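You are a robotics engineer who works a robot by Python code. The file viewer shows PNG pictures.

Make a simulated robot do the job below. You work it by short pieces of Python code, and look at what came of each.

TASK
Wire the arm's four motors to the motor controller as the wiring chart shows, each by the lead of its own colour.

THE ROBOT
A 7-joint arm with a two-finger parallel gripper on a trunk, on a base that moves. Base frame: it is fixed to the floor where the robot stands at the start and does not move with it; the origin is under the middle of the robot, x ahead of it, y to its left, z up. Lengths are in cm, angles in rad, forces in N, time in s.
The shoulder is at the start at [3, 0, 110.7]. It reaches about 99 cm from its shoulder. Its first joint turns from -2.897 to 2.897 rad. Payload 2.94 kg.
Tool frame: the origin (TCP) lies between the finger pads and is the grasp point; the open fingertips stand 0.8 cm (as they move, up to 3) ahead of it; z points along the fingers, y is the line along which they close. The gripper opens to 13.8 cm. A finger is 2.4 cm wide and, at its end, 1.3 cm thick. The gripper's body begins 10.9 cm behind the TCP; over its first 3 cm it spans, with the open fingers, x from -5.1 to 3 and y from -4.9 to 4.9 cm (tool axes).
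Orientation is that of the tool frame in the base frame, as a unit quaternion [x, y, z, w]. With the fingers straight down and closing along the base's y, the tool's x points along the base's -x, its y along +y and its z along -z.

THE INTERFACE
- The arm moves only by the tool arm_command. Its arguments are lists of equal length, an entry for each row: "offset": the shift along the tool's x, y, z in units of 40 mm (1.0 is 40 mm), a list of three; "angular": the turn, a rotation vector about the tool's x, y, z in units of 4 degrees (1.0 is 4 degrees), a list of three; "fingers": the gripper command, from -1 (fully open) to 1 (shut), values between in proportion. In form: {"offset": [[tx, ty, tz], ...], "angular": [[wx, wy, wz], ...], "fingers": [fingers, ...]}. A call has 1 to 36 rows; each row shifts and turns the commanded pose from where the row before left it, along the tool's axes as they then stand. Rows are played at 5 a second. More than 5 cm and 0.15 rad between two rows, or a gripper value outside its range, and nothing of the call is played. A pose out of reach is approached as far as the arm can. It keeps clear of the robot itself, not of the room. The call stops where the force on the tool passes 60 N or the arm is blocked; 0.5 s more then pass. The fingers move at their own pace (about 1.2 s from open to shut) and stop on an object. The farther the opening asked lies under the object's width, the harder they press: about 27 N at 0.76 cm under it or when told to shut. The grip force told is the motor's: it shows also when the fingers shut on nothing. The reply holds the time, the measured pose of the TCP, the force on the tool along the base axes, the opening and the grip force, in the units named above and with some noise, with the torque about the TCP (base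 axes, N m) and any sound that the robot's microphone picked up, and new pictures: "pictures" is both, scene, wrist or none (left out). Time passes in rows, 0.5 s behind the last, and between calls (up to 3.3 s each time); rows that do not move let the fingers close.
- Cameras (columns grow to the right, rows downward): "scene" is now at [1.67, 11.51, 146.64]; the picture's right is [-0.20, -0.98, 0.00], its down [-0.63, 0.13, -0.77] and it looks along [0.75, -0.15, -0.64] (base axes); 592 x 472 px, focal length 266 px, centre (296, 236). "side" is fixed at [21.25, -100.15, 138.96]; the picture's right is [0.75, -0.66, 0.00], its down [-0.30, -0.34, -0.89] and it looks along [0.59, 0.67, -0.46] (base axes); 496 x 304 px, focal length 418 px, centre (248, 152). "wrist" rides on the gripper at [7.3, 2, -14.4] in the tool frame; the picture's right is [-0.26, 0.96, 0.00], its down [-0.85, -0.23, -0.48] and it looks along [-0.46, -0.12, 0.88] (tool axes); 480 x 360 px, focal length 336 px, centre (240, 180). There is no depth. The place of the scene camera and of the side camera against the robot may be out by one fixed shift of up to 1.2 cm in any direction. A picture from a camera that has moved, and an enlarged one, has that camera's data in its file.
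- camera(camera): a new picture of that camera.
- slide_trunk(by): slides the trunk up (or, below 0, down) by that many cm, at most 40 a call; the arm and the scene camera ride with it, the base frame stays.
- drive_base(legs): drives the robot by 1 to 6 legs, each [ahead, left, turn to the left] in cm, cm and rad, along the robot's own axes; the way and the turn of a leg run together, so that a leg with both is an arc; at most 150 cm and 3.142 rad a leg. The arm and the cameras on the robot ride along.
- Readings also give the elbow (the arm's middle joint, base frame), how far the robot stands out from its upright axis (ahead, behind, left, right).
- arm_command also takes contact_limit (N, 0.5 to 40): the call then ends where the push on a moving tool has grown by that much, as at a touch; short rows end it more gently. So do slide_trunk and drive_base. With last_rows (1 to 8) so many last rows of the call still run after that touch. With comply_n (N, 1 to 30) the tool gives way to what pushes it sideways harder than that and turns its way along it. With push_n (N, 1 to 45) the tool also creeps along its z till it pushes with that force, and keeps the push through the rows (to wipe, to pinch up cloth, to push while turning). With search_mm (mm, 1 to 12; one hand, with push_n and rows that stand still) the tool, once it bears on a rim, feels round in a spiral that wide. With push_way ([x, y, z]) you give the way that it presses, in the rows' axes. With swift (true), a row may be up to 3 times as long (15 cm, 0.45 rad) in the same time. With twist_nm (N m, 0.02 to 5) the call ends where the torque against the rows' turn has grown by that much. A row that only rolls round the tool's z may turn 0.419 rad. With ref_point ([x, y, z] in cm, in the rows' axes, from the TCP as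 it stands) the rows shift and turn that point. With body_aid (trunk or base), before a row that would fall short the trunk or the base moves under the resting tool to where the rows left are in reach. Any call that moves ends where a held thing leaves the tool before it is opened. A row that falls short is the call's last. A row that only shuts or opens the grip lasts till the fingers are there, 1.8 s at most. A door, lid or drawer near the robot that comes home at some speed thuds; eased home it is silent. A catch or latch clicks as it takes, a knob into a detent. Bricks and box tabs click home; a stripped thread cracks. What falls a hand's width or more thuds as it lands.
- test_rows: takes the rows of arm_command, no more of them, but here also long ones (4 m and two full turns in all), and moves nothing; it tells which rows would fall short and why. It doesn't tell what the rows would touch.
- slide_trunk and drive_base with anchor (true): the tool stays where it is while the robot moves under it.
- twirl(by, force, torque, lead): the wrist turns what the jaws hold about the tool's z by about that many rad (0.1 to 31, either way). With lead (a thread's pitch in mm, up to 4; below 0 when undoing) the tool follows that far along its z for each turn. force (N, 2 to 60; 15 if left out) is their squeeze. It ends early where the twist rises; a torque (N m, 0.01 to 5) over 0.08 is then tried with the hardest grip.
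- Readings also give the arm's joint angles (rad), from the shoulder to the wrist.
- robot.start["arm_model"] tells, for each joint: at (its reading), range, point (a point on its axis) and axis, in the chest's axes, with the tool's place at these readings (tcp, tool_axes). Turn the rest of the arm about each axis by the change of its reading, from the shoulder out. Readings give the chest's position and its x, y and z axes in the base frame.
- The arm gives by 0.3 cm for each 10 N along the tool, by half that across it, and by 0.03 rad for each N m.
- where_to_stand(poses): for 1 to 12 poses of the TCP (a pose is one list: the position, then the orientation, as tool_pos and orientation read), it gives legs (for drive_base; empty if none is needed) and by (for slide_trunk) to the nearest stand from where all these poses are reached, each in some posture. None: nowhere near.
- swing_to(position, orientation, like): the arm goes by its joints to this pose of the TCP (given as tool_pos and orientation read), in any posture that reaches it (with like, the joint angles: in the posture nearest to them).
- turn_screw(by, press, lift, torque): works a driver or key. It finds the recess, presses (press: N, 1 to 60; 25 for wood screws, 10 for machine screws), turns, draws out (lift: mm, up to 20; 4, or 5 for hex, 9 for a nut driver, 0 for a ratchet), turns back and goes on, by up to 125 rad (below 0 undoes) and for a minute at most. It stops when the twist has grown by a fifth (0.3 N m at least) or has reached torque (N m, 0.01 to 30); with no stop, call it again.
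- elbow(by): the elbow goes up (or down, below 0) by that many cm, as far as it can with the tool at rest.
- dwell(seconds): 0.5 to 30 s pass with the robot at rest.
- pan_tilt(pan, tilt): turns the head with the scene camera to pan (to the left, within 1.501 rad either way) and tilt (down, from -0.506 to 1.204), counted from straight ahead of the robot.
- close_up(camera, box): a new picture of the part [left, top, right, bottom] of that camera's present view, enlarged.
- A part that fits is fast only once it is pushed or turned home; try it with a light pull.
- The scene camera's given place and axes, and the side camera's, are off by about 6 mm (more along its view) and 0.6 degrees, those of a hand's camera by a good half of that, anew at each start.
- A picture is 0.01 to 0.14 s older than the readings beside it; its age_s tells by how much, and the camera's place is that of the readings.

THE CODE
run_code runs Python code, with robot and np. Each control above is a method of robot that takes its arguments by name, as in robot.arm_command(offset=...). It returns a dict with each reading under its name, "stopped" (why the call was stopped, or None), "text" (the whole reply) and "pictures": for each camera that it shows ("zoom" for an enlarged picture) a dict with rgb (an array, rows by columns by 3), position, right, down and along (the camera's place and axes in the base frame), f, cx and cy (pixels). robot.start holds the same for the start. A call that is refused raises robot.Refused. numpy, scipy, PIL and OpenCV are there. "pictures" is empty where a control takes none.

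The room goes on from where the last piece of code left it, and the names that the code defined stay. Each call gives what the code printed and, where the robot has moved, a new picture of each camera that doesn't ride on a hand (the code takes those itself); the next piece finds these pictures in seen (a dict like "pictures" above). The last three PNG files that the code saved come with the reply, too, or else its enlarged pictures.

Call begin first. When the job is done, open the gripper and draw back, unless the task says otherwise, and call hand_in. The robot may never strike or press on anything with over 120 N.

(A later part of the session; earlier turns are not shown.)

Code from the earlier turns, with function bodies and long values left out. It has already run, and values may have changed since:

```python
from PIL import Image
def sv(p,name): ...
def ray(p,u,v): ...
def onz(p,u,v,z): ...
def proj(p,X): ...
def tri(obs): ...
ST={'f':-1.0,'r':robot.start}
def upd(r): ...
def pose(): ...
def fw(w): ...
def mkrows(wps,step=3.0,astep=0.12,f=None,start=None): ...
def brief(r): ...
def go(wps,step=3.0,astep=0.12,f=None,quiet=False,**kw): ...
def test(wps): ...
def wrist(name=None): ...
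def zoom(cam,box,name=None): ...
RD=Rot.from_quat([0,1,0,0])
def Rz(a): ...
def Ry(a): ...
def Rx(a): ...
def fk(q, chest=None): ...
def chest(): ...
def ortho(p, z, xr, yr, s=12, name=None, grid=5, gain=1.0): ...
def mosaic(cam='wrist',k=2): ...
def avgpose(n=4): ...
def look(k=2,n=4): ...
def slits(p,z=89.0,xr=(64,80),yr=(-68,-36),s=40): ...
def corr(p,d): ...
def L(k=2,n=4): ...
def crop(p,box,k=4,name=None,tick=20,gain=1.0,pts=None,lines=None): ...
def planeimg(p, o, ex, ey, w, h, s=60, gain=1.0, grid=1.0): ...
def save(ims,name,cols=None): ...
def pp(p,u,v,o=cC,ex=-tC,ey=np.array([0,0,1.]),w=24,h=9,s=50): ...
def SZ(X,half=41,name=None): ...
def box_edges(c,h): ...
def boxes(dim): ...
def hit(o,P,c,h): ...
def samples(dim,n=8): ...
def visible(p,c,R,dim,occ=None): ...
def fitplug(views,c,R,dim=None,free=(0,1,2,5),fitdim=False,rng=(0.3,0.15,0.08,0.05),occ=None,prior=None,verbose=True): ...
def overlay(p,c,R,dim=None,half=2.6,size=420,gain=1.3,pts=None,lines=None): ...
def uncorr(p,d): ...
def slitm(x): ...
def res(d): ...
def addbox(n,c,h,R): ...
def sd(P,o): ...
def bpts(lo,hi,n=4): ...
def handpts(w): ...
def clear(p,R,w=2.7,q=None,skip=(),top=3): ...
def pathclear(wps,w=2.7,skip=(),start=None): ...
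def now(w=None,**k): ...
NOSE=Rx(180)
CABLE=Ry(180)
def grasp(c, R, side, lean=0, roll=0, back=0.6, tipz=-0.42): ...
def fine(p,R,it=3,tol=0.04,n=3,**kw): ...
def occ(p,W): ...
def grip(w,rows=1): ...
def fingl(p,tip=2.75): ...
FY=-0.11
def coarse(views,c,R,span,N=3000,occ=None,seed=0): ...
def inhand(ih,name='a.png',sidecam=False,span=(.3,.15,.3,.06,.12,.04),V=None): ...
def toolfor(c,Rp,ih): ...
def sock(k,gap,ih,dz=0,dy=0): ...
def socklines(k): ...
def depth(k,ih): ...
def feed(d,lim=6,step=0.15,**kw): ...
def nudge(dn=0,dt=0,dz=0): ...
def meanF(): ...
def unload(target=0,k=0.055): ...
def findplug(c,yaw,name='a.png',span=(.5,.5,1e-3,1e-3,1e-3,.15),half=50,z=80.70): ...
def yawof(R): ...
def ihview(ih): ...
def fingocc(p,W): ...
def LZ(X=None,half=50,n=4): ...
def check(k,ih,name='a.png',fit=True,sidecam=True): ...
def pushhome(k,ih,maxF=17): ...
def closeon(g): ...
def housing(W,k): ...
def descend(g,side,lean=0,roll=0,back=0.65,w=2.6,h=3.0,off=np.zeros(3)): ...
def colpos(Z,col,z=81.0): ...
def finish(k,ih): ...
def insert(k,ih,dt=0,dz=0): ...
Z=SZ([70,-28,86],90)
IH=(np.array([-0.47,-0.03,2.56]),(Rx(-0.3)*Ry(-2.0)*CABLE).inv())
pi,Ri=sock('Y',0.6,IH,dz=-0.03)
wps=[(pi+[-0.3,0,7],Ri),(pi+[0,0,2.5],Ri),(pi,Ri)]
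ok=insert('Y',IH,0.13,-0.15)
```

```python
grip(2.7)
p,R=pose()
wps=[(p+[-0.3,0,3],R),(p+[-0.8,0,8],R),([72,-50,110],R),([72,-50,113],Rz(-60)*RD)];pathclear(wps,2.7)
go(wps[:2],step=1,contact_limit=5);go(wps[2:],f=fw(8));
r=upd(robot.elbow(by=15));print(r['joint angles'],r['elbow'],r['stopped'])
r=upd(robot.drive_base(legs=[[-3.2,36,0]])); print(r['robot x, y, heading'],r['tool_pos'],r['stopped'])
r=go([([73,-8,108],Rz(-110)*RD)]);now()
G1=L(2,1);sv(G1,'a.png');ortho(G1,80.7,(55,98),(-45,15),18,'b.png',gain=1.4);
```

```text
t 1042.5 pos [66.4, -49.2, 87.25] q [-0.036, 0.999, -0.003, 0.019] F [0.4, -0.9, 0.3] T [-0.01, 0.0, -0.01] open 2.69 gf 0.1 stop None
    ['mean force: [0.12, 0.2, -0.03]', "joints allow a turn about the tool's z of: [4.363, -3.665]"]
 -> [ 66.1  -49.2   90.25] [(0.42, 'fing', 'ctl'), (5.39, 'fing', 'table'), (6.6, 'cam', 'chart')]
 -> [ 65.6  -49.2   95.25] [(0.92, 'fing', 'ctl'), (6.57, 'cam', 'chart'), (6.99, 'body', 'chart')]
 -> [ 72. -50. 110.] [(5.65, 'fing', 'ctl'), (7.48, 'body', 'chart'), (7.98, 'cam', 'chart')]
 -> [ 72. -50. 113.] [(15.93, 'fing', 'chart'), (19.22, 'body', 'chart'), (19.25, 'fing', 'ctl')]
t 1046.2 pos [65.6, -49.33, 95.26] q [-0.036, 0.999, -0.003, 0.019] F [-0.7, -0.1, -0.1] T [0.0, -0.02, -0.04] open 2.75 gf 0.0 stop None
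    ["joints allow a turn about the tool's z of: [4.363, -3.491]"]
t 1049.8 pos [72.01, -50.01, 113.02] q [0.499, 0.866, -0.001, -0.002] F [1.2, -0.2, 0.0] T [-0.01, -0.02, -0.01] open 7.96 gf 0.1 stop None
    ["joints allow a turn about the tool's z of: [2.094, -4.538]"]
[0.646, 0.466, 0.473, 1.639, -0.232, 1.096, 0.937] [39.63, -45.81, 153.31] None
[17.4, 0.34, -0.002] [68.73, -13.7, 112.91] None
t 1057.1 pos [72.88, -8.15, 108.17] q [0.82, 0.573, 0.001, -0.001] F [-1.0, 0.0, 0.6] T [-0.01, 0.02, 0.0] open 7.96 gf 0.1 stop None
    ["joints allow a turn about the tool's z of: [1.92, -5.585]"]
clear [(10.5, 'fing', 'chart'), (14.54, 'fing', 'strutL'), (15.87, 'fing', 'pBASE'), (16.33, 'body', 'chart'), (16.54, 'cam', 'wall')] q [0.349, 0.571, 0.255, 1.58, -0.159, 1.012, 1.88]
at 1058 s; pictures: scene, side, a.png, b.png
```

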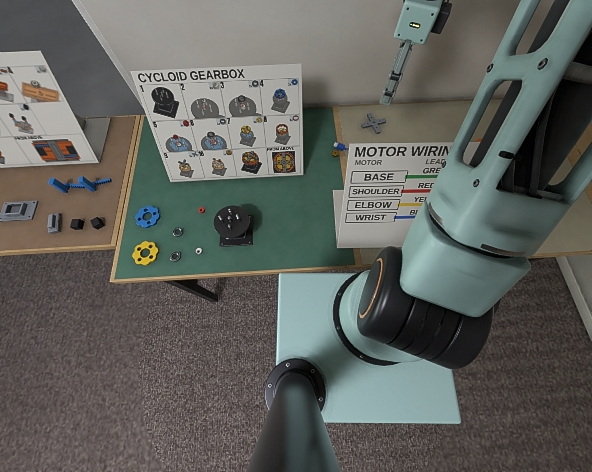

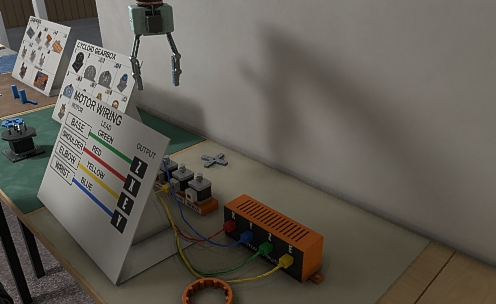

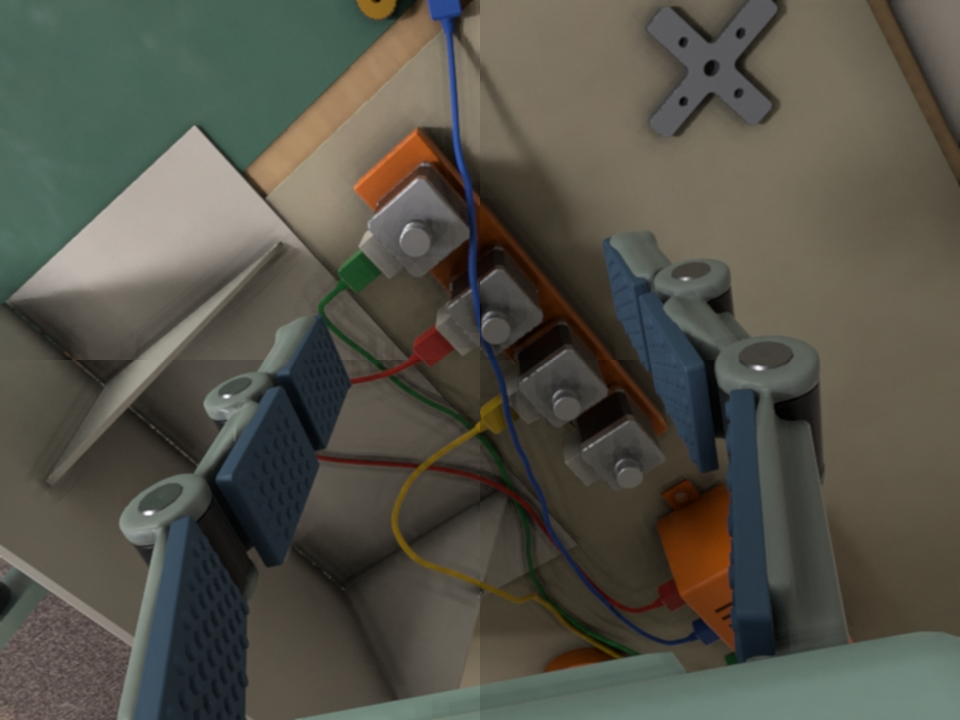

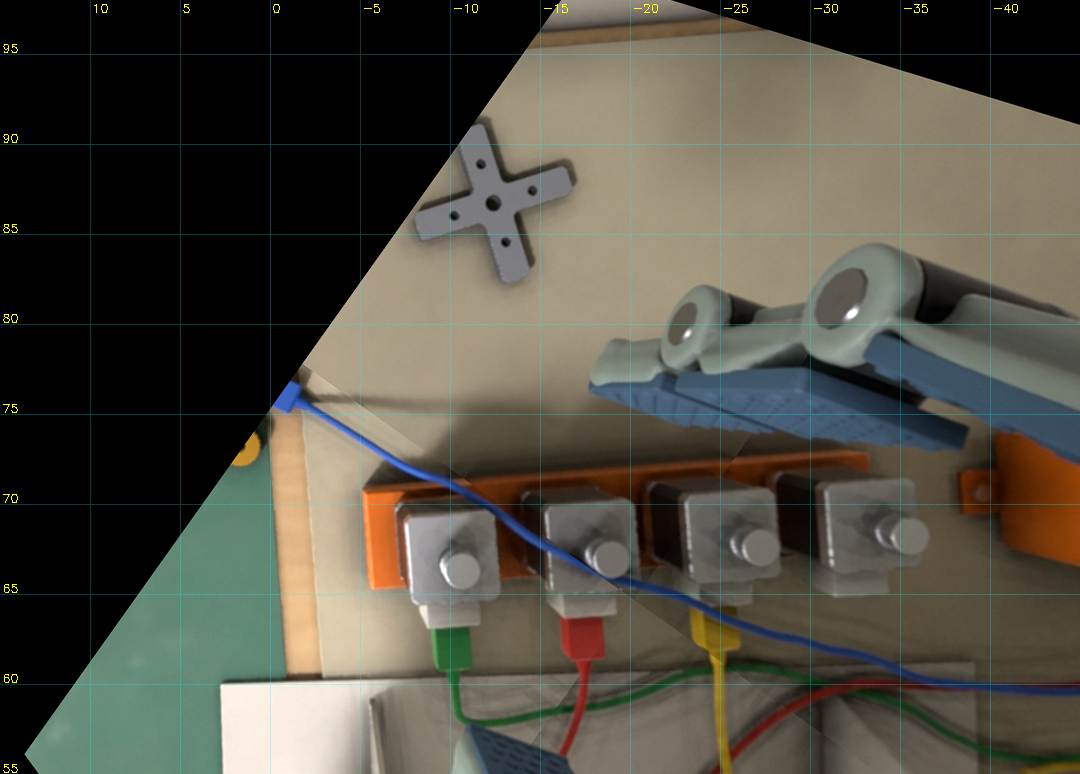

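```python
bL=(np.array([76.6,-0.5,80.8]),Rz(56));pg,Rg=grasp(*bL,NOSE,lean=4)
wps=[(pg+[0,-2,14],Rg),(pg+[0,0,8],Rg)];pathclear(wps+[(pg,Rg)],3)
go(wps,f=fw(4),step=1.5,contact_limit=6);now()
bL=findplug(bL[0],56,span=(1,1,1e-3,1e-3,1e-3,.2),z=80.8,half=60);Wa=LZ(bL[0],n=1)
go([(pg+[0.5,-1,9],Rz(110)*Rg)],step=1.5,contact_limit=6);now();Wb=LZ(bL[0],n=1)
Ga=L(2,1)
save([Wa['rgb'],Wb['rgb']],'b.png');Image.fromarray(planeimg(Ga,[75.5,0,81.9],[0,-1,0],[1,0,0],10,10,70,1.4)).save('c.png')
```

```text
-> [76.372 -2.838 97.123] [(8.44, 'fing', 'pBASE'), (8.78, 'fing', 'mBASE'), (10.06, 'cam', 'gearchart')]
 -> [76.372 -0.838 91.123] [(6.57, 'cam', 'gearchart'), (6.73, 'fing', 'mBASE'), (7.9, 'fing', 'pBASE')]
 -> [76.372 -0.838 83.123] [(0.24, 'fing', 'table'), (5.59, 'fing', 'mbase'), (6.62, 'fing', 'mBASE')]
t 1065.7 pos [76.48, -0.81, 91.08] q [0.881, 0.471, -0.03, 0.014] F [0.2, 0.2, 0.4] T [0.0, 0.04, 0.0] open 3.96 gf 0.0 stop None
    ["joints allow a turn about the tool's z of: [1.396, -5.76]"]
clear [(6.62, 'cam', 'gearchart'), (6.82, 'fing', 'mBASE'), (8.19, 'fing', 'table'), (8.54, 'fing', 'mbase'), (8.56, 'body', 'gearchart')] q [0.089, 0.927, 0.136, 1.466, -0.229, 0.806, 2.323]
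fit [76.332 -0.312 80.8  ] rpy [ 0.     0.    65.558] n 136 med 0.007170398120120598 
in tool [ 1.018 -0.356 10.236]
t 1071.9 pos [76.78, -1.91, 92.08] q [0.122, 0.992, -0.006, 0.034] F [0.1, 0.3, 0.7] T [-0.01, 0.04, 0.02] open 3.96 gf 0.0 stop None
    ["joints allow a turn about the tool's z of: [3.491, -4.014]"]
clear [(5.3, 'fing', 'mBASE'), (6.41, 'fing', 'pBASE'), (8.58, 'fing', 'mbase'), (9.19, 'fing', 'table'), (9.56, 'fing', 'mSHOULDER')] q [0.431, 0.944, 0.576, 1.581, -0.712, 0.763, 0.705]
at 1073 s; pictures: scene, side, a.png, b.png, c.png
```

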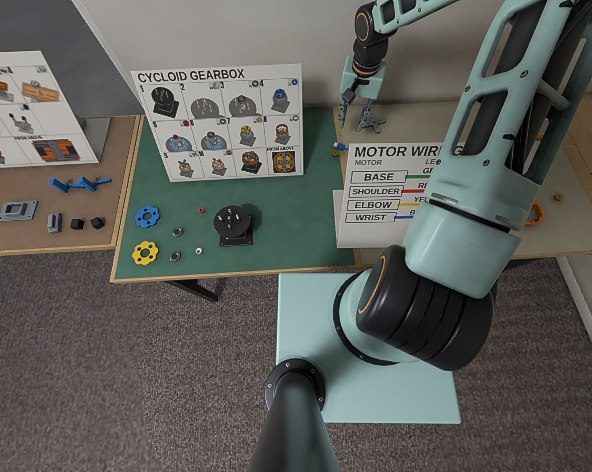

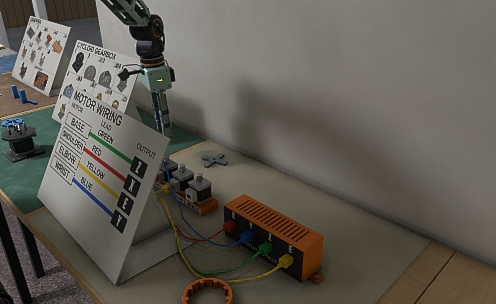

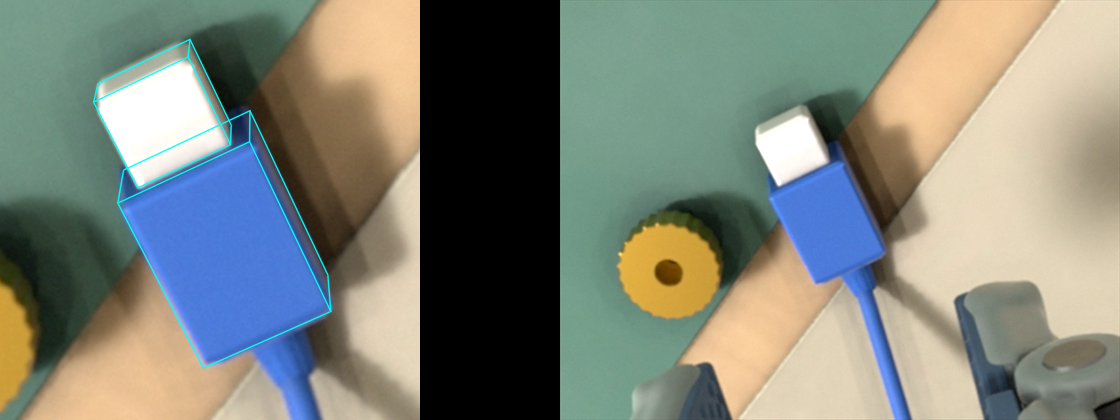

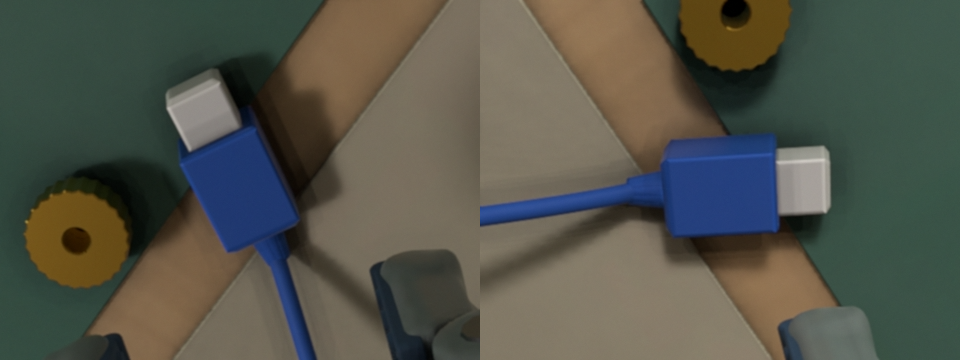

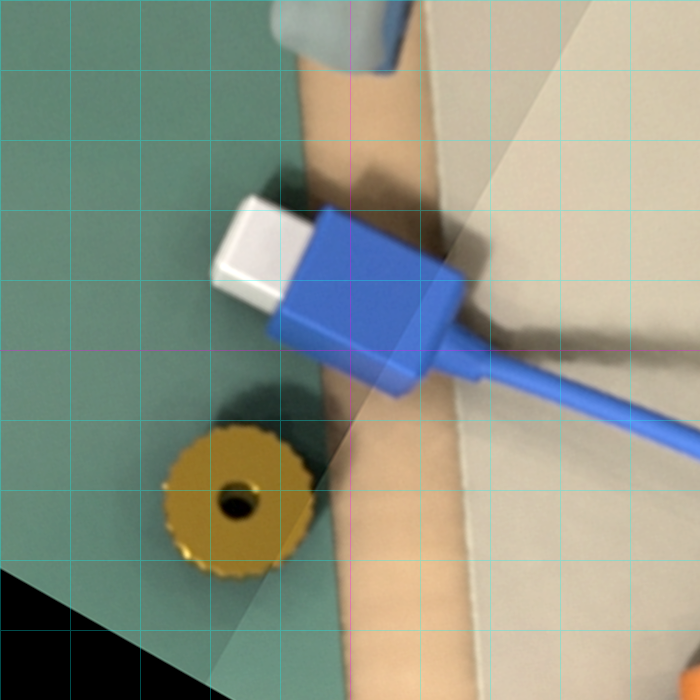

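```python
c,R=coarse([Wa,Wb],*bL,(.2,.2,.25,.1,.2,.03),occ=occ);g=fitplug([Wa,Wb],c,R,free=range(6),occ=occ,rng=(.05,.04))
rel=g[0]+g[1].apply([-2.0,0,0]);print('relief',rel)
Rp=Rz(yawof(g[1]));pg,Rg=grasp(np.array([g[0][0],g[0][1],80.7]),Rp,NOSE,back=2.7,tipz=-0.2)
print(pg,clear(pg,Rg,1.7))
go([(pg+[0,0,7],Rg)],f=fw(1.8),step=1.5,contact_limit=6)
go([(pg+[0,0,2.2],Rg)],step=0.8,contact_limit=4);now()
W=LZ(n=1);save([overlay(Wa,*g),overlay(Wb,*g),crop(W,[0,0,480,360],1.6,tick=0,gain=1.5,lines=[[Rg.apply([x,y+FY/2,2.4])+pg for x in(-1.2,1.2)] for y in(-.9,.9)])],'a.png')
```

```text
fit [76.402 -0.274 81.014] rpy [ 3.104 -3.069 64.819] n 243 med 0.010047111564734385 
relief [75.552 -2.081 80.907]
[75.253 -2.717 83.25 ] [(0.45, 'fing', 'table'), (3.29, 'fing', 'mbase'), (4.01, 'fing', 'mBASE')]
t 1076.5 pos [75.37, -2.55, 90.08] q [0.846, 0.533, 0.001, -0.001] F [-0.3, 0.3, -0.3] T [-0.02, -0.03, 0.03] open 1.77 gf 0.1 stop None
    ["joints allow a turn about the tool's z of: [1.745, -5.76]"]
t 1078.8 pos [75.14, -2.7, 85.58] q [0.843, 0.539, -0.003, 0.002] F [0.8, -0.2, 0.8] T [-0.03, 0.06, -0.01] open 1.77 gf 0.1 stop None
    ["joints allow a turn about the tool's z of: [1.745, -5.76]"]
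clear [(2.77, 'fing', 'table'), (3.44, 'fing', 'mbase'), (3.97, 'fing', 'mBASE'), (5.81, 'fing', 'pBASE'), (7.45, 'fing', 'hBASE')] q [0.176, 0.995, 0.166, 1.541, -0.251, 0.627, 2.129]
at 1079 s; pictures: scene, side
```

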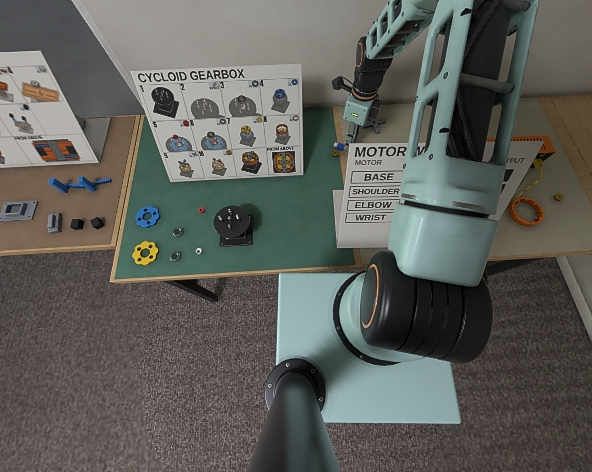

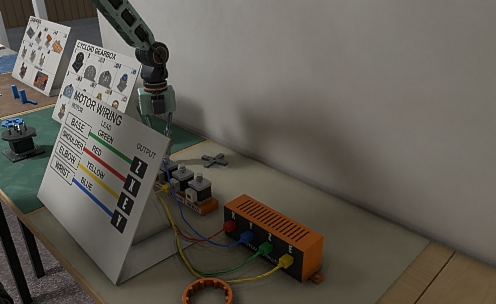

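View /workdir/runs/start0/a.png

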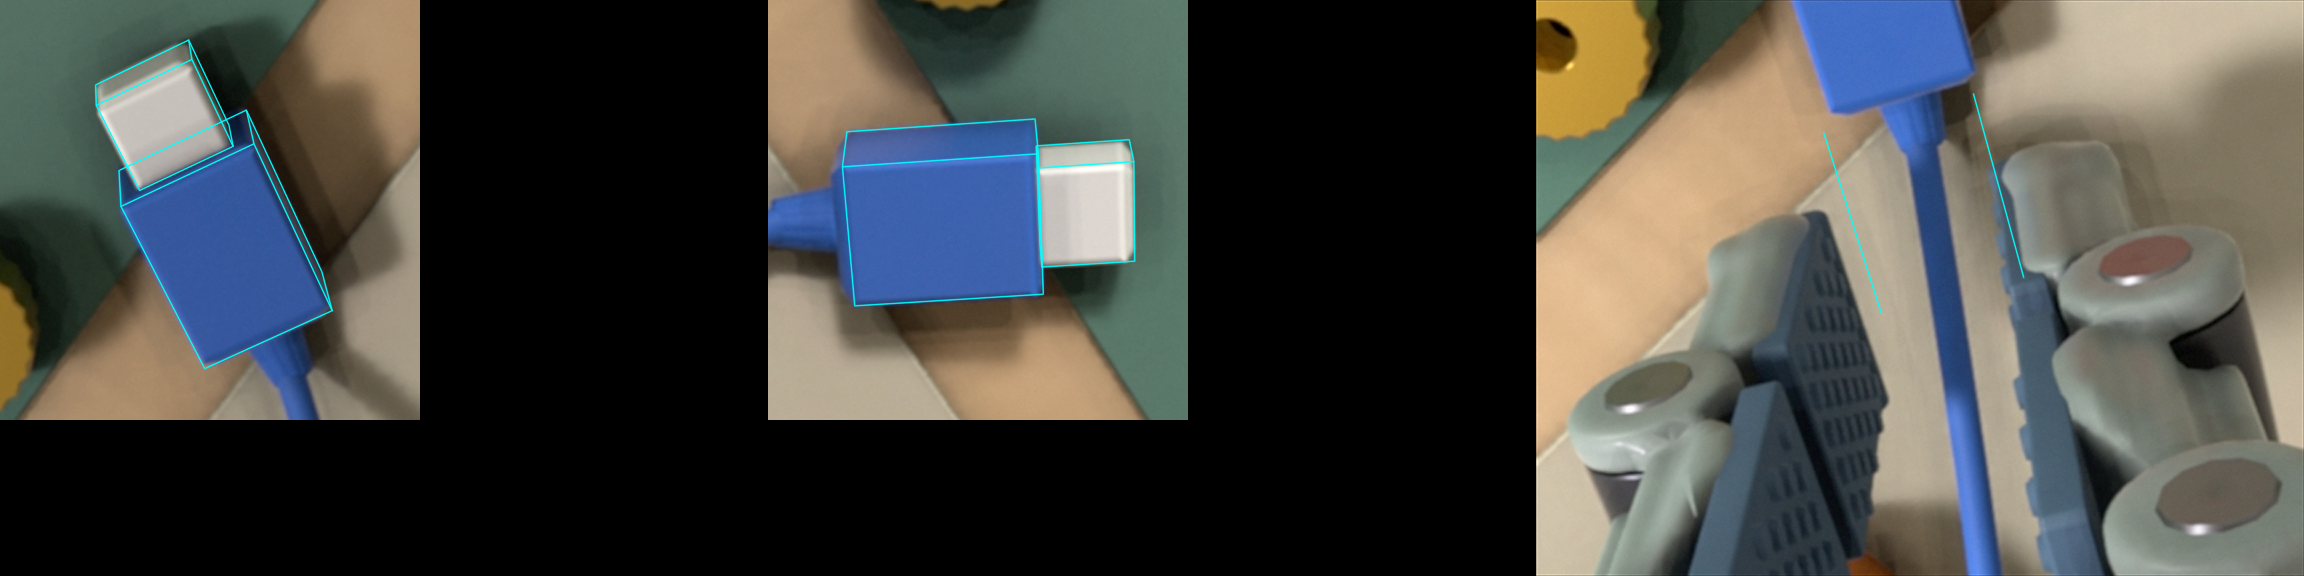

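```python
go([(pg+[0,0,0.12],Rg)],step=0.4,contact_limit=3.5)
grip(0.9);grip(None,2)
p,R=pose();R2=Rz(-7)*R
go([(p+[0.2,-0.1,0.6],R),(p+[2.7,-3.6,0.6],R2),(p+[2.7,-3.6,-0.15],R2)],step=0.4,contact_limit=3.5)
W=LZ(n=1);i1=crop(W,[0,0,480,360],1.2,tick=0,gain=1.5)
grip(2.0)
p,R=pose();c=p+R.apply([2.7,0,0]);c[2]=80.7
go([(p+[0,0,3],R)],step=0.8,contact_limit=4)
pg,Rg=grasp(c,Rz(58),NOSE,lean=4)
go([(pg+[0,0,7],Rg)],f=fw(3.4),step=1,contact_limit=5)
bL=findplug(c,58,span=(.8,.8,1e-3,1e-3,1e-3,.25),half=60);Image.fromarray(i1).save('b.png')
```

```text
t 1081.0 pos [75.19, -2.98, 83.42] q [0.845, 0.534, 0.001, -0.001] F [1.0, 0.5, -0.4] T [0.04, -0.02, 0.0] open 1.77 gf 0.0 stop None
    ["joints allow a turn about the tool's z of: [1.745, -5.585]"]
t 1081.5 pos [75.26, -2.92, 83.42] q [0.845, 0.534, 0.001, -0.001] F [0.1, 0.5, -0.4] T [0.01, 0.0, 0.0] open 0.98 gf 0.0 stop None
    ['mean force: [-0.06, -0.23, -0.02]', "joints allow a turn about the tool's z of: [1.745, -5.585]"]
t 1082.5 pos [75.25, -2.94, 83.45] q [0.845, 0.534, 0.001, -0.001] F [0.1, -0.7, 1.2] T [0.03, -0.02, -0.01] open 0.34 gf 24.8 stop None
    ['mean force: [-0.28, -0.18, 0.61]', "joints allow a turn about the tool's z of: [1.745, -5.585]"]
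t 1086.4 pos [77.95, -6.51, 83.41] q [0.876, 0.483, 0.003, -0.001] F [-0.1, -0.3, 0.1] T [0.02, 0.0, -0.01] open 0.34 gf 24.8 stop stopped in row 15: the force on the tool changed by as much as was asked; the commanded pose now lies on the row's line, as far along as the tool got
    ["joints allow a turn about the tool's z of: [1.571, -5.585]", "stopped in row 15: the force on the tool changed by as much as was asked; the commanded pose now lies on the row's line, as far along as the tool got"]
t 1087.4 pos [78.0, -6.54, 83.35] q [0.876, 0.483, 0.003, -0.001] F [0.5, 1.0, 0.8] T [0.03, 0.03, 0.02] open 1.99 gf 0.1 stop None
    ['mean force: [0.04, 0.18, 0.0]', "joints allow a turn about the tool's z of: [1.571, -5.585]"]
t 1089.0 pos [77.93, -6.46, 86.29] q [0.876, 0.483, 0.003, -0.001] F [0.4, 1.1, 0.1] T [0.01, 0.01, -0.01] open 1.99 gf 0.1 stop None
    ["joints allow a turn about the tool's z of: [1.571, -5.585]"]
t 1091.2 pos [79.15, -4.71, 90.07] q [0.875, 0.482, -0.033, 0.016] F [-0.3, 1.4, -0.3] T [0.0, 0.02, -0.02] open 3.37 gf 0.0 stop None
    ["joints allow a turn about the tool's z of: [1.396, -5.76]"]
fit [79.431 -4.183 80.7  ] rpy [ 0.     0.    65.953] n 137 med 0.010227268587761082 
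in tool [ 1.265 -0.014  9.303]
at 1093 s; pictures: scene, side, a.png, b.png
```

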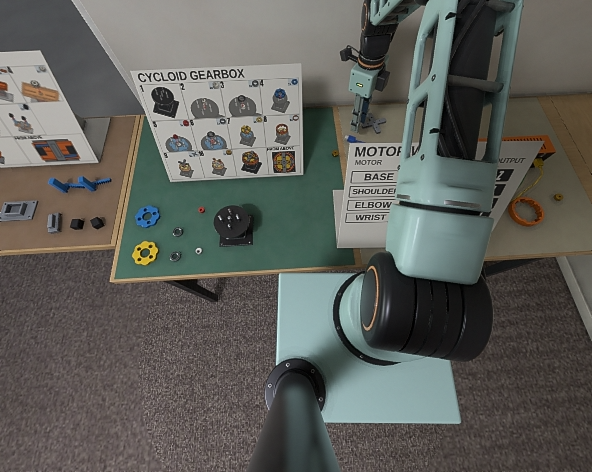

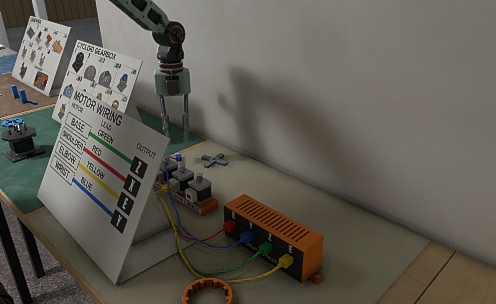

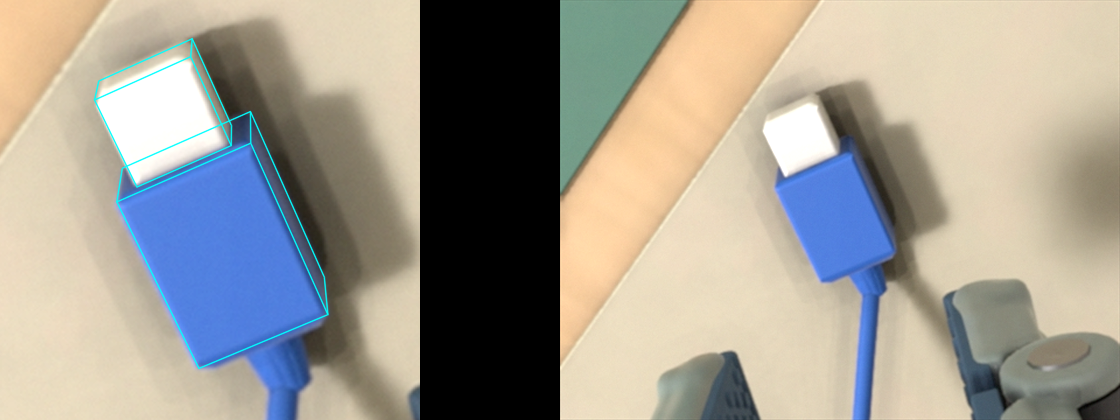

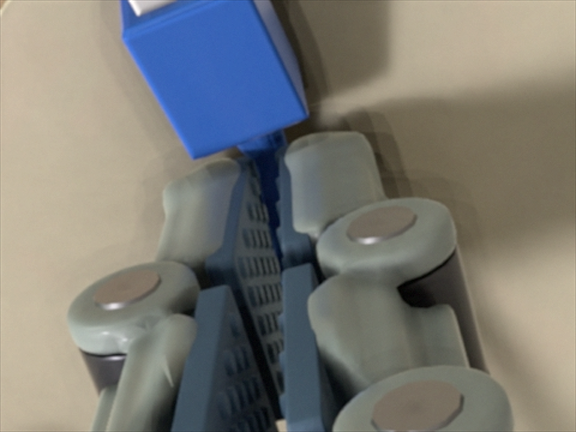

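```python
print(bL)
print(pose())
```

```text
(array([79.431, -4.183, 80.7  ]), Rotation.from_matrix(array([[ 0.407, -0.913,  0.   ],
                            [ 0.913,  0.407,  0.   ],
                            [ 0.   ,  0.   ,  1.   ]])))
(array([79.148, -4.71 , 90.07 ]), Rotation.from_matrix(array([[ 0.531,  0.846, -0.041],
                            [ 0.844, -0.533, -0.059],
                            [-0.071, -0.003, -0.997]])))
at 1093 s; pictures: none, as the robot has not moved
```

```python
bL=descend(bL,NOSE,lean=4,back=0.65)
print(bL[0],yawof(bL[1]))
```

```text
fit [79.396 -4.107 80.7  ] rpy [ 0.     0.    65.808] n 129 med 0.010958321283360118 
in tool [ 0.605 -0.164  5.458]
t 1099.9 pos [79.36, -4.51, 83.24] q [0.839, 0.543, -0.03, 0.019] F [-0.3, -0.1, 0.8] T [-0.02, -0.03, -0.01] open 2.59 gf 0.1 stop stopped in row 9: the force on the tool changed by as much as was asked; the commanded pose now lies on the row's line, as far along as the tool got
    ["joints allow a turn about the tool's z of: [1.571, -5.585]", "stopped in row 9: the force on the tool changed by as much as was asked; the commanded pose now lies on the row's line, as far along as the tool got"]
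fit [79.331 -4.058 80.7  ] rpy [ 0.     0.    65.883] n 129 med 0.011391278360959612 
in tool [ 0.58  -0.21   2.505]
[79.331 -4.058 80.7  ] 65.88260585128133
at 1102 s; pictures: scene, side, a.png
```

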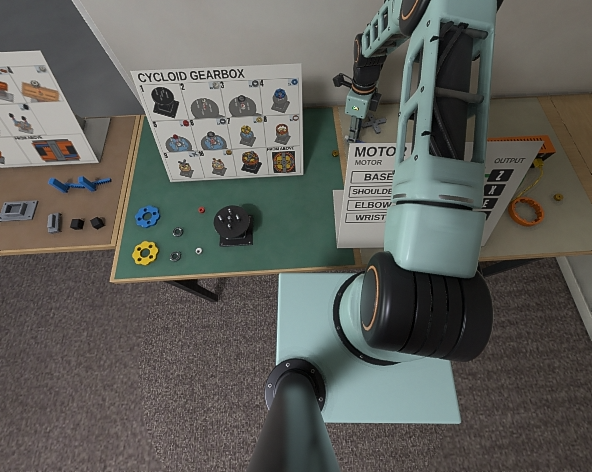

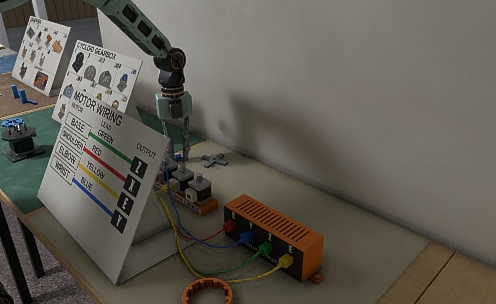

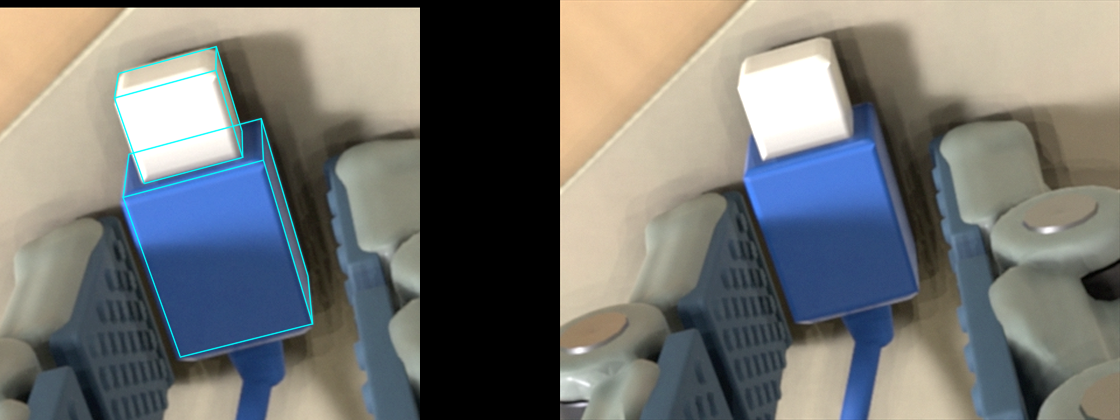

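```python
IH,i1=closeon(bL)
save([i1],'a.png')
print(ST['r']['text'])
```

```text
t 1103.8 pos [79.33, -4.6, 83.21] q [0.839, 0.543, -0.03, 0.019] F [0.5, -0.2, 0.9] T [0.01, 0.0, 0.0] open 1.86 gf 0.1 stop None
    ['mean force: [-0.19, -0.23, 0.4]', "joints allow a turn about the tool's z of: [1.571, -5.585]"]
t 1104.6 pos [79.33, -4.6, 83.21] q [0.837, 0.546, -0.03, 0.018] F [-0.6, -0.1, -0.1] T [0.03, -0.01, -0.01] open 1.72 gf 26.7 stop None
    ['mean force: [-0.15, 0.09, 0.21]', "joints allow a turn about the tool's z of: [1.571, -5.585]"]
fit [79.446 -4.12  80.671] rpy [ 0.107  0.007 65.583] n 114 med 0.01201307349268386 
in hand [ 0.58  -0.04   2.505] [ 0.663 -0.081  2.499] [-179.998    4.001    0.648]
t: 1105.7
tool_pos: [79.33, -4.6, 83.21]
orientation: [0.837, 0.546, -0.03, 0.018]
force: [-0.1, -1.3, 0.3]
mean force: [-0.14, 0.01, 0.27]
torque: [-0.02, 0.01, 0.02]
opening: 1.72
grasp_force: 26.7
joint angles: [0.138, 1.143, 0.133, 1.283, -0.272, 0.763, 2.108]
elbow: [54.44, -3.85, 134.17]
trunk travel left (down, up): [-44.4, 1.0]
robot x, y, heading: [17.4, 0.37, -0.002]
stands out: [69.3, 28.3, 28.3, 28.3]
chest position: [17.29, 0.35, 122.4]
chest axes: [[1.0, 0.0041, 0.0], [-0.0041, 1.0, 0.0], [0.0, 0.0, 1.0]]
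head pan, tilt: [0.0, 1.199]
at 1106 s; pictures: scene, side, a.png
```

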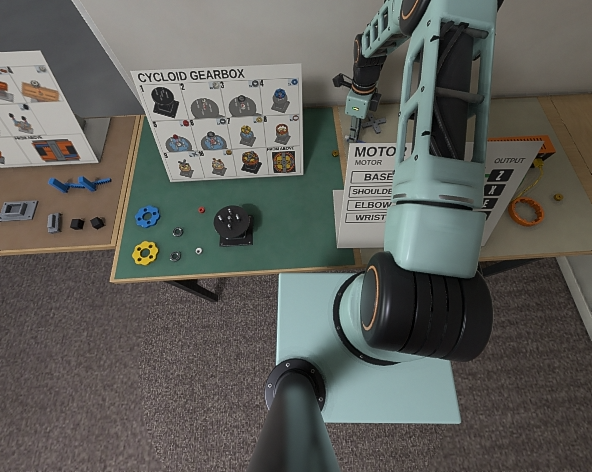

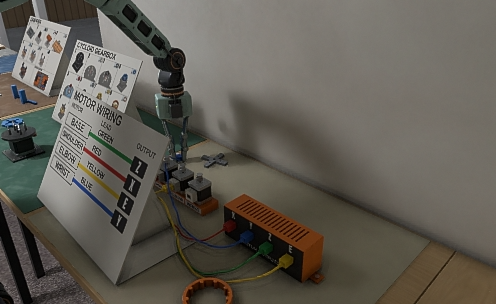

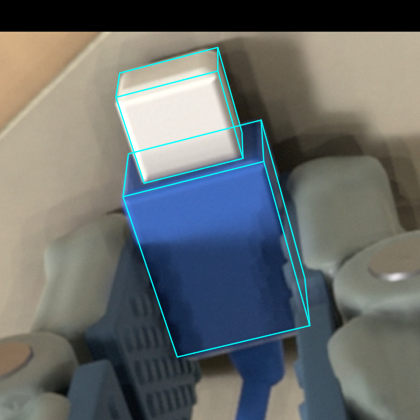

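```python
p,R=pose()
go([(p+[0,0,4],R)],step=1,contact_limit=3)
go([(np.array([77.5,-6,94]),R)],step=1.5,contact_limit=3)
pi,Ri=sock('WRIST',0.6,IH,dz=-0.03);print(pi,Ri.as_quat())
Z=SZ([68,-22,88],half=60,name='b.png')
IH2,V=inhand(IH,sidecam=True)
from scipy.spatial.transform import Slerp, Rotation as Rot
sl=Slerp([0,1],Rot.concatenate([R,Ri]))
wps=[(np.array([73,-12,106.]),sl(0.4)),(np.array([69,-17,114.]),sl(0.8)),(np.array([65,-25,114.]),Ri),(pi+[0.3,1.5,7],Ri),(pi,Ri)]
print(test(wps))
```

```text
t 1107.7 pos [79.18, -4.64, 87.31] q [0.837, 0.546, -0.029, 0.019] F [0.5, 0.2, -0.6] T [-0.02, -0.03, 0.03] open 1.72 gf 26.8 stop None
    ["joints allow a turn about the tool's z of: [1.571, -5.585]"]
t 1111.0 pos [77.7, -5.8, 93.92] q [0.837, 0.546, -0.03, 0.018] F [1.1, 0.3, 0.4] T [0.01, -0.01, -0.03] open 1.72 gf 26.8 stop None
    ["joints allow a turn about the tool's z of: [1.745, -5.585]"]
[ 63.271 -29.286  87.354] [ 0.998  0.044 -0.035  0.001]
fit [77.784 -5.446 91.648] rpy [ 1.266  1.732 68.994] n 153 med 0.009523278054385863 
in hand [ 0.53  -0.055  2.258] tool in plug rpy [-1.031  2.216 -2.798] tip [ 2.751 -0.162  2.17 ]
every row is in reach
{'stopped': None, 'text': 'every row is in reach', 'every row is in reach': '', 'pictures': {}}
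at 1113 s; pictures: scene, side, b.png, a.png
```

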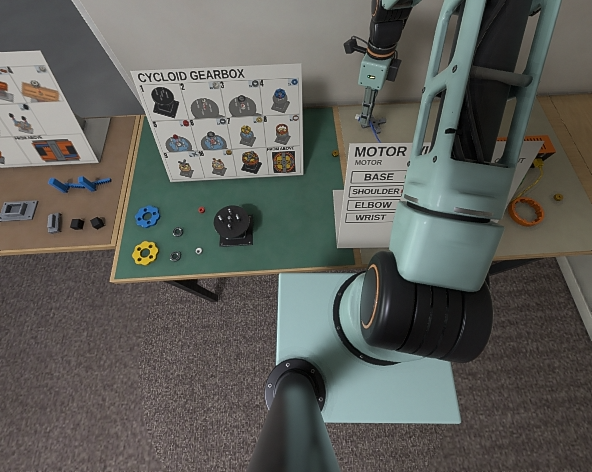

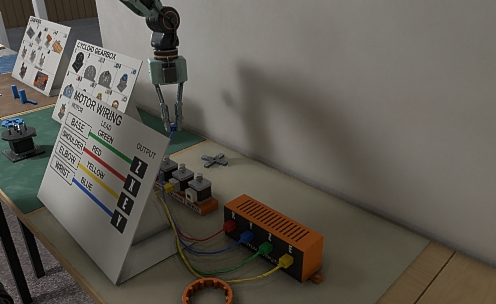

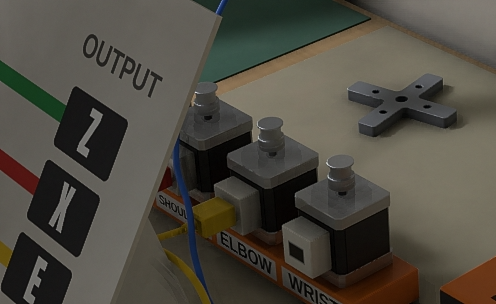

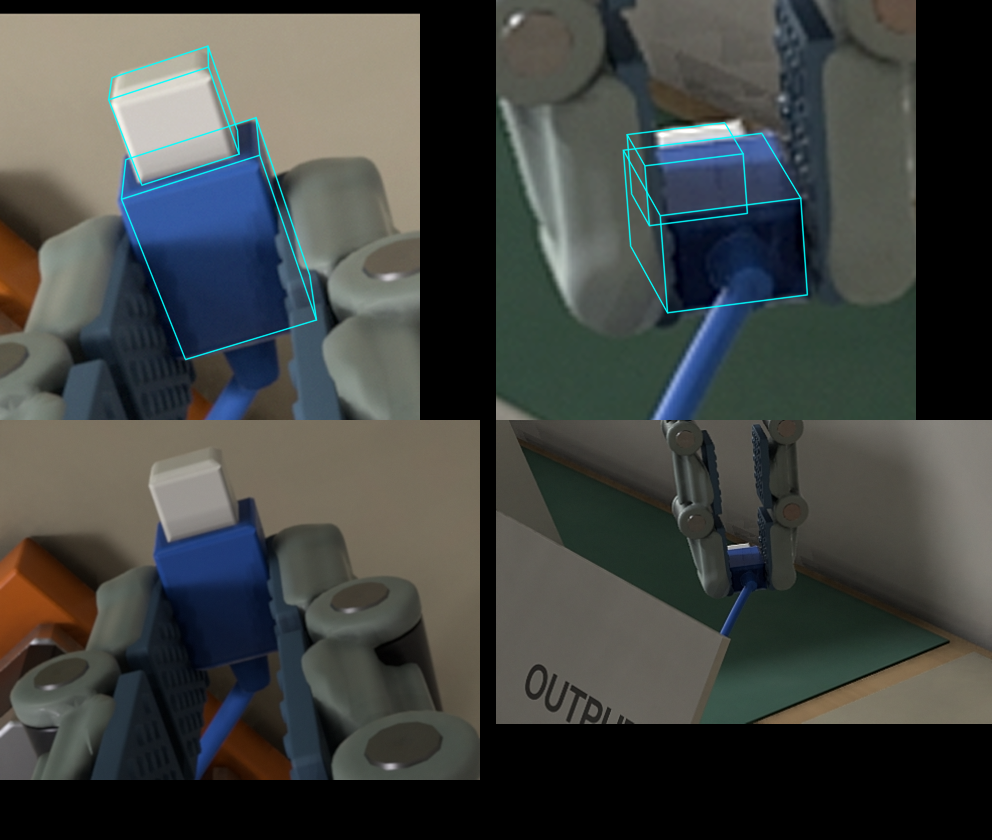

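```python
r=go(wps[:2],step=1.5,contact_limit=3)
Z=SZ([66,-22,92],half=80,name='b.png')
print(ST['r']['text'])
```

```text
t 1123.3 pos [68.94, -17.03, 114.07] q [0.989, 0.146, -0.034, 0.006] F [-0.4, 0.8, -0.5] T [0.0, 0.01, -0.02] open 1.72 gf 26.5 stop None
    ["joints allow a turn about the tool's z of: [0.524, -6.283]"]
t: 1123.3
tool_pos: [68.94, -17.03, 114.07]
orientation: [0.989, 0.146, -0.034, 0.006]
force: [-0.4, 0.8, -0.5]
torque: [0.0, 0.01, -0.02]
opening: 1.72
grasp_force: 26.5
joint angles: [0.309, 0.483, -0.024, 1.517, -0.033, 1.197, 2.531]
elbow: [39.11, -5.44, 152.77]
joints allow a turn about the tool's z of: [0.524, -6.283]
trunk travel left (down, up): [-44.4, 1.0]
robot x, y, heading: [17.4, 0.37, -0.002]
stands out: [62.3, 28.3, 28.3, 28.3]
chest position: [17.29, 0.4, 122.44]
chest axes: [[1.0, 0.0041, -0.0002], [-0.0041, 1.0, 0.0], [0.0002, 0.0, 1.0]]
head pan, tilt: [0.0, 1.199]
at 1123 s; pictures: scene, side, b.png
```

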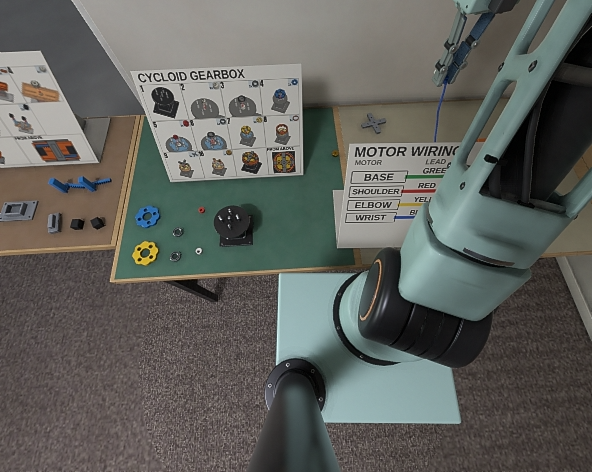

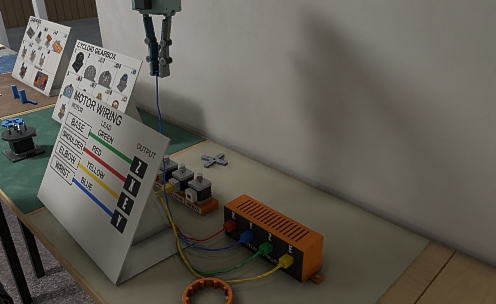

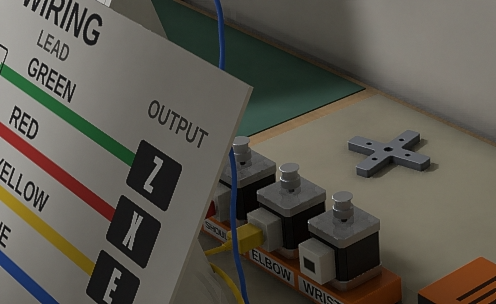

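```python
wps=[(np.array([64.5,-23,113.]),Ri),(np.array([63.8,-25.5,101.]),Ri),(pi+[0.3,1.5,7],Ri),(pi+[0,0,2.5],Ri),(pi,Ri)]
print(test(wps)['text'])
print(pathclear(wps,1.72))
```

```text
every row is in reach
every row is in reach
 -> [ 64.5 -23.  113. ] [(7.13, 'fing', 'chart'), (13.45, 'fing', 'strutR'), (17.92, 'body', 'chart')]
 -> [ 63.8 -25.5 101. ] [(5.63, 'fing', 'chart'), (6.83, 'body', 'chart'), (6.96, 'box', 'chart')]
 -> [ 63.571 -27.786  94.354] [(2.29, 'box', 'chart'), (4.09, 'body', 'chart'), (5.05, 'fing', 'pWRIST')]
 -> [ 63.271 -29.286  89.854] [(2.29, 'box', 'chart'), (2.45, 'fing', 'hWRIST'), (3.71, 'fing', 'mWRIST')]
 -> [ 63.271 -29.286  87.354] [(2.14, 'fing', 'hWRIST'), (2.46, 'box', 'chart'), (3.22, 'fing', 'strutR')]
None
at 1123 s; pictures: scene, side
```

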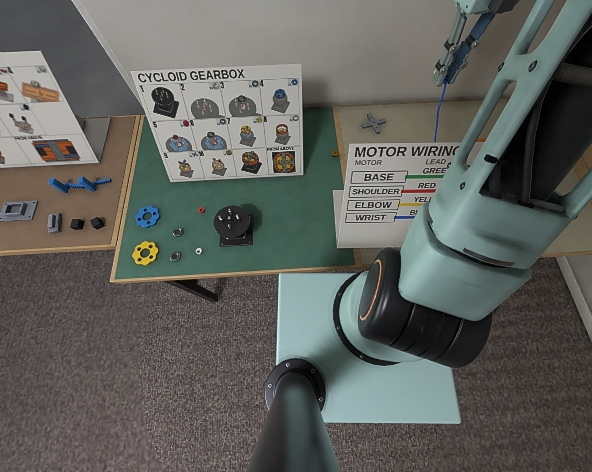

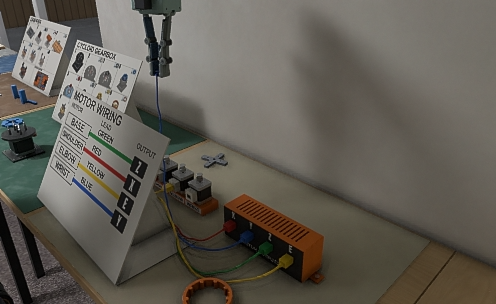

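```python
r=go(wps[:3],step=1.5,contact_limit=3.5)
Z=SZ([64,-30,86],half=60,name='b.png')
W=robot.camera(camera='wrist')['pictures']['wrist'];save([W['rgb']],'c.png')
print(ST['r']['text'])
```

```text
t 1134.5 pos [63.49, -27.74, 94.26] q [0.998, 0.049, -0.034, 0.001] F [-0.4, -0.5, -0.4] T [0.02, 0.01, -0.02] open 1.72 gf 26.9 stop None
    ["joints allow a turn about the tool's z of: [1.222, -6.283]"]
t: 1134.5
tool_pos: [63.49, -27.74, 94.26]
orientation: [0.998, 0.049, -0.034, 0.001]
force: [-0.4, -0.5, -0.4]
torque: [0.02, 0.01, -0.02]
opening: 1.72
grasp_force: 26.9
joint angles: [0.503, 0.775, -0.082, 1.66, 0.026, 0.763, 2.466]
elbow: [44.55, -13.2, 145.7]
joints allow a turn about the tool's z of: [1.222, -6.283]
trunk travel left (down, up): [-44.4, 1.0]
robot x, y, heading: [17.4, 0.37, -0.002]
stands out: [56.9, 28.3, 28.3, 33.4]
chest position: [17.28, 0.4, 122.47]
chest axes: [[1.0, 0.0041, -0.0001], [-0.0041, 1.0, 0.0], [0.0001, 0.0, 1.0]]
head pan, tilt: [0.0, 1.199]
at 1134 s; pictures: scene, side, b.png, c.png
```

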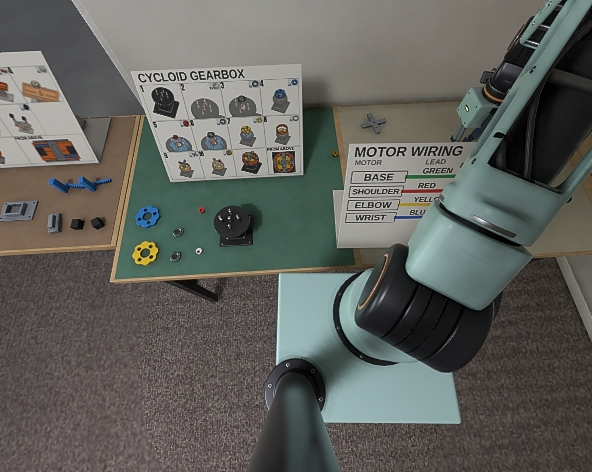

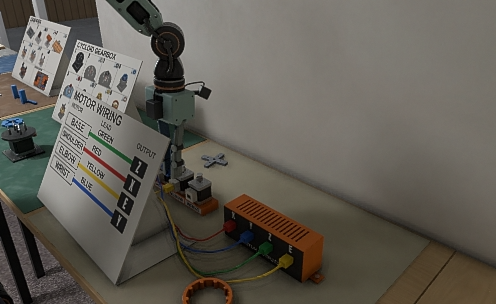

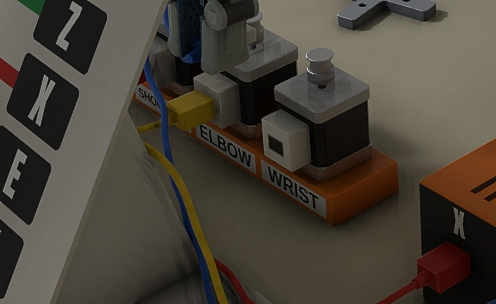

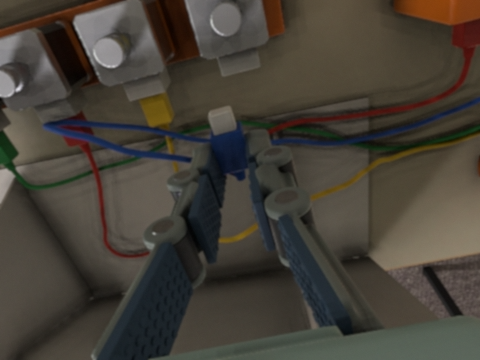

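```python
r=go(wps[3:],step=1.0,contact_limit=3.5)
fine(pi,Ri,it=2,n=1)
W=check('WRIST',IH)
save([housing(W,'WRIST')],'b.png')
```

```text
t 1137.7 pos [63.35, -29.3, 87.51] q [0.998, 0.045, -0.034, 0.001] F [-0.1, -0.8, -1.0] T [0.03, 0.0, 0.03] open 1.72 gf 26.9 stop None
    ["joints allow a turn about the tool's z of: [1.222, -6.283]"]
fine err [-0.129  0.094  0.034] [ 0.447 -0.081  0.08 ] F [0.4, 0.2, -0.2]
tip-socket (n,t,z) [-0.484 -0.107 -0.061] rpy [-0.439 -0.086  0.111]
tip-socket (n,t,z) [-0.56 -0.28 -0.06] rpy [-0.377 -0.052  0.436]
at 1142 s; pictures: scene, side, a.png, b.png
```

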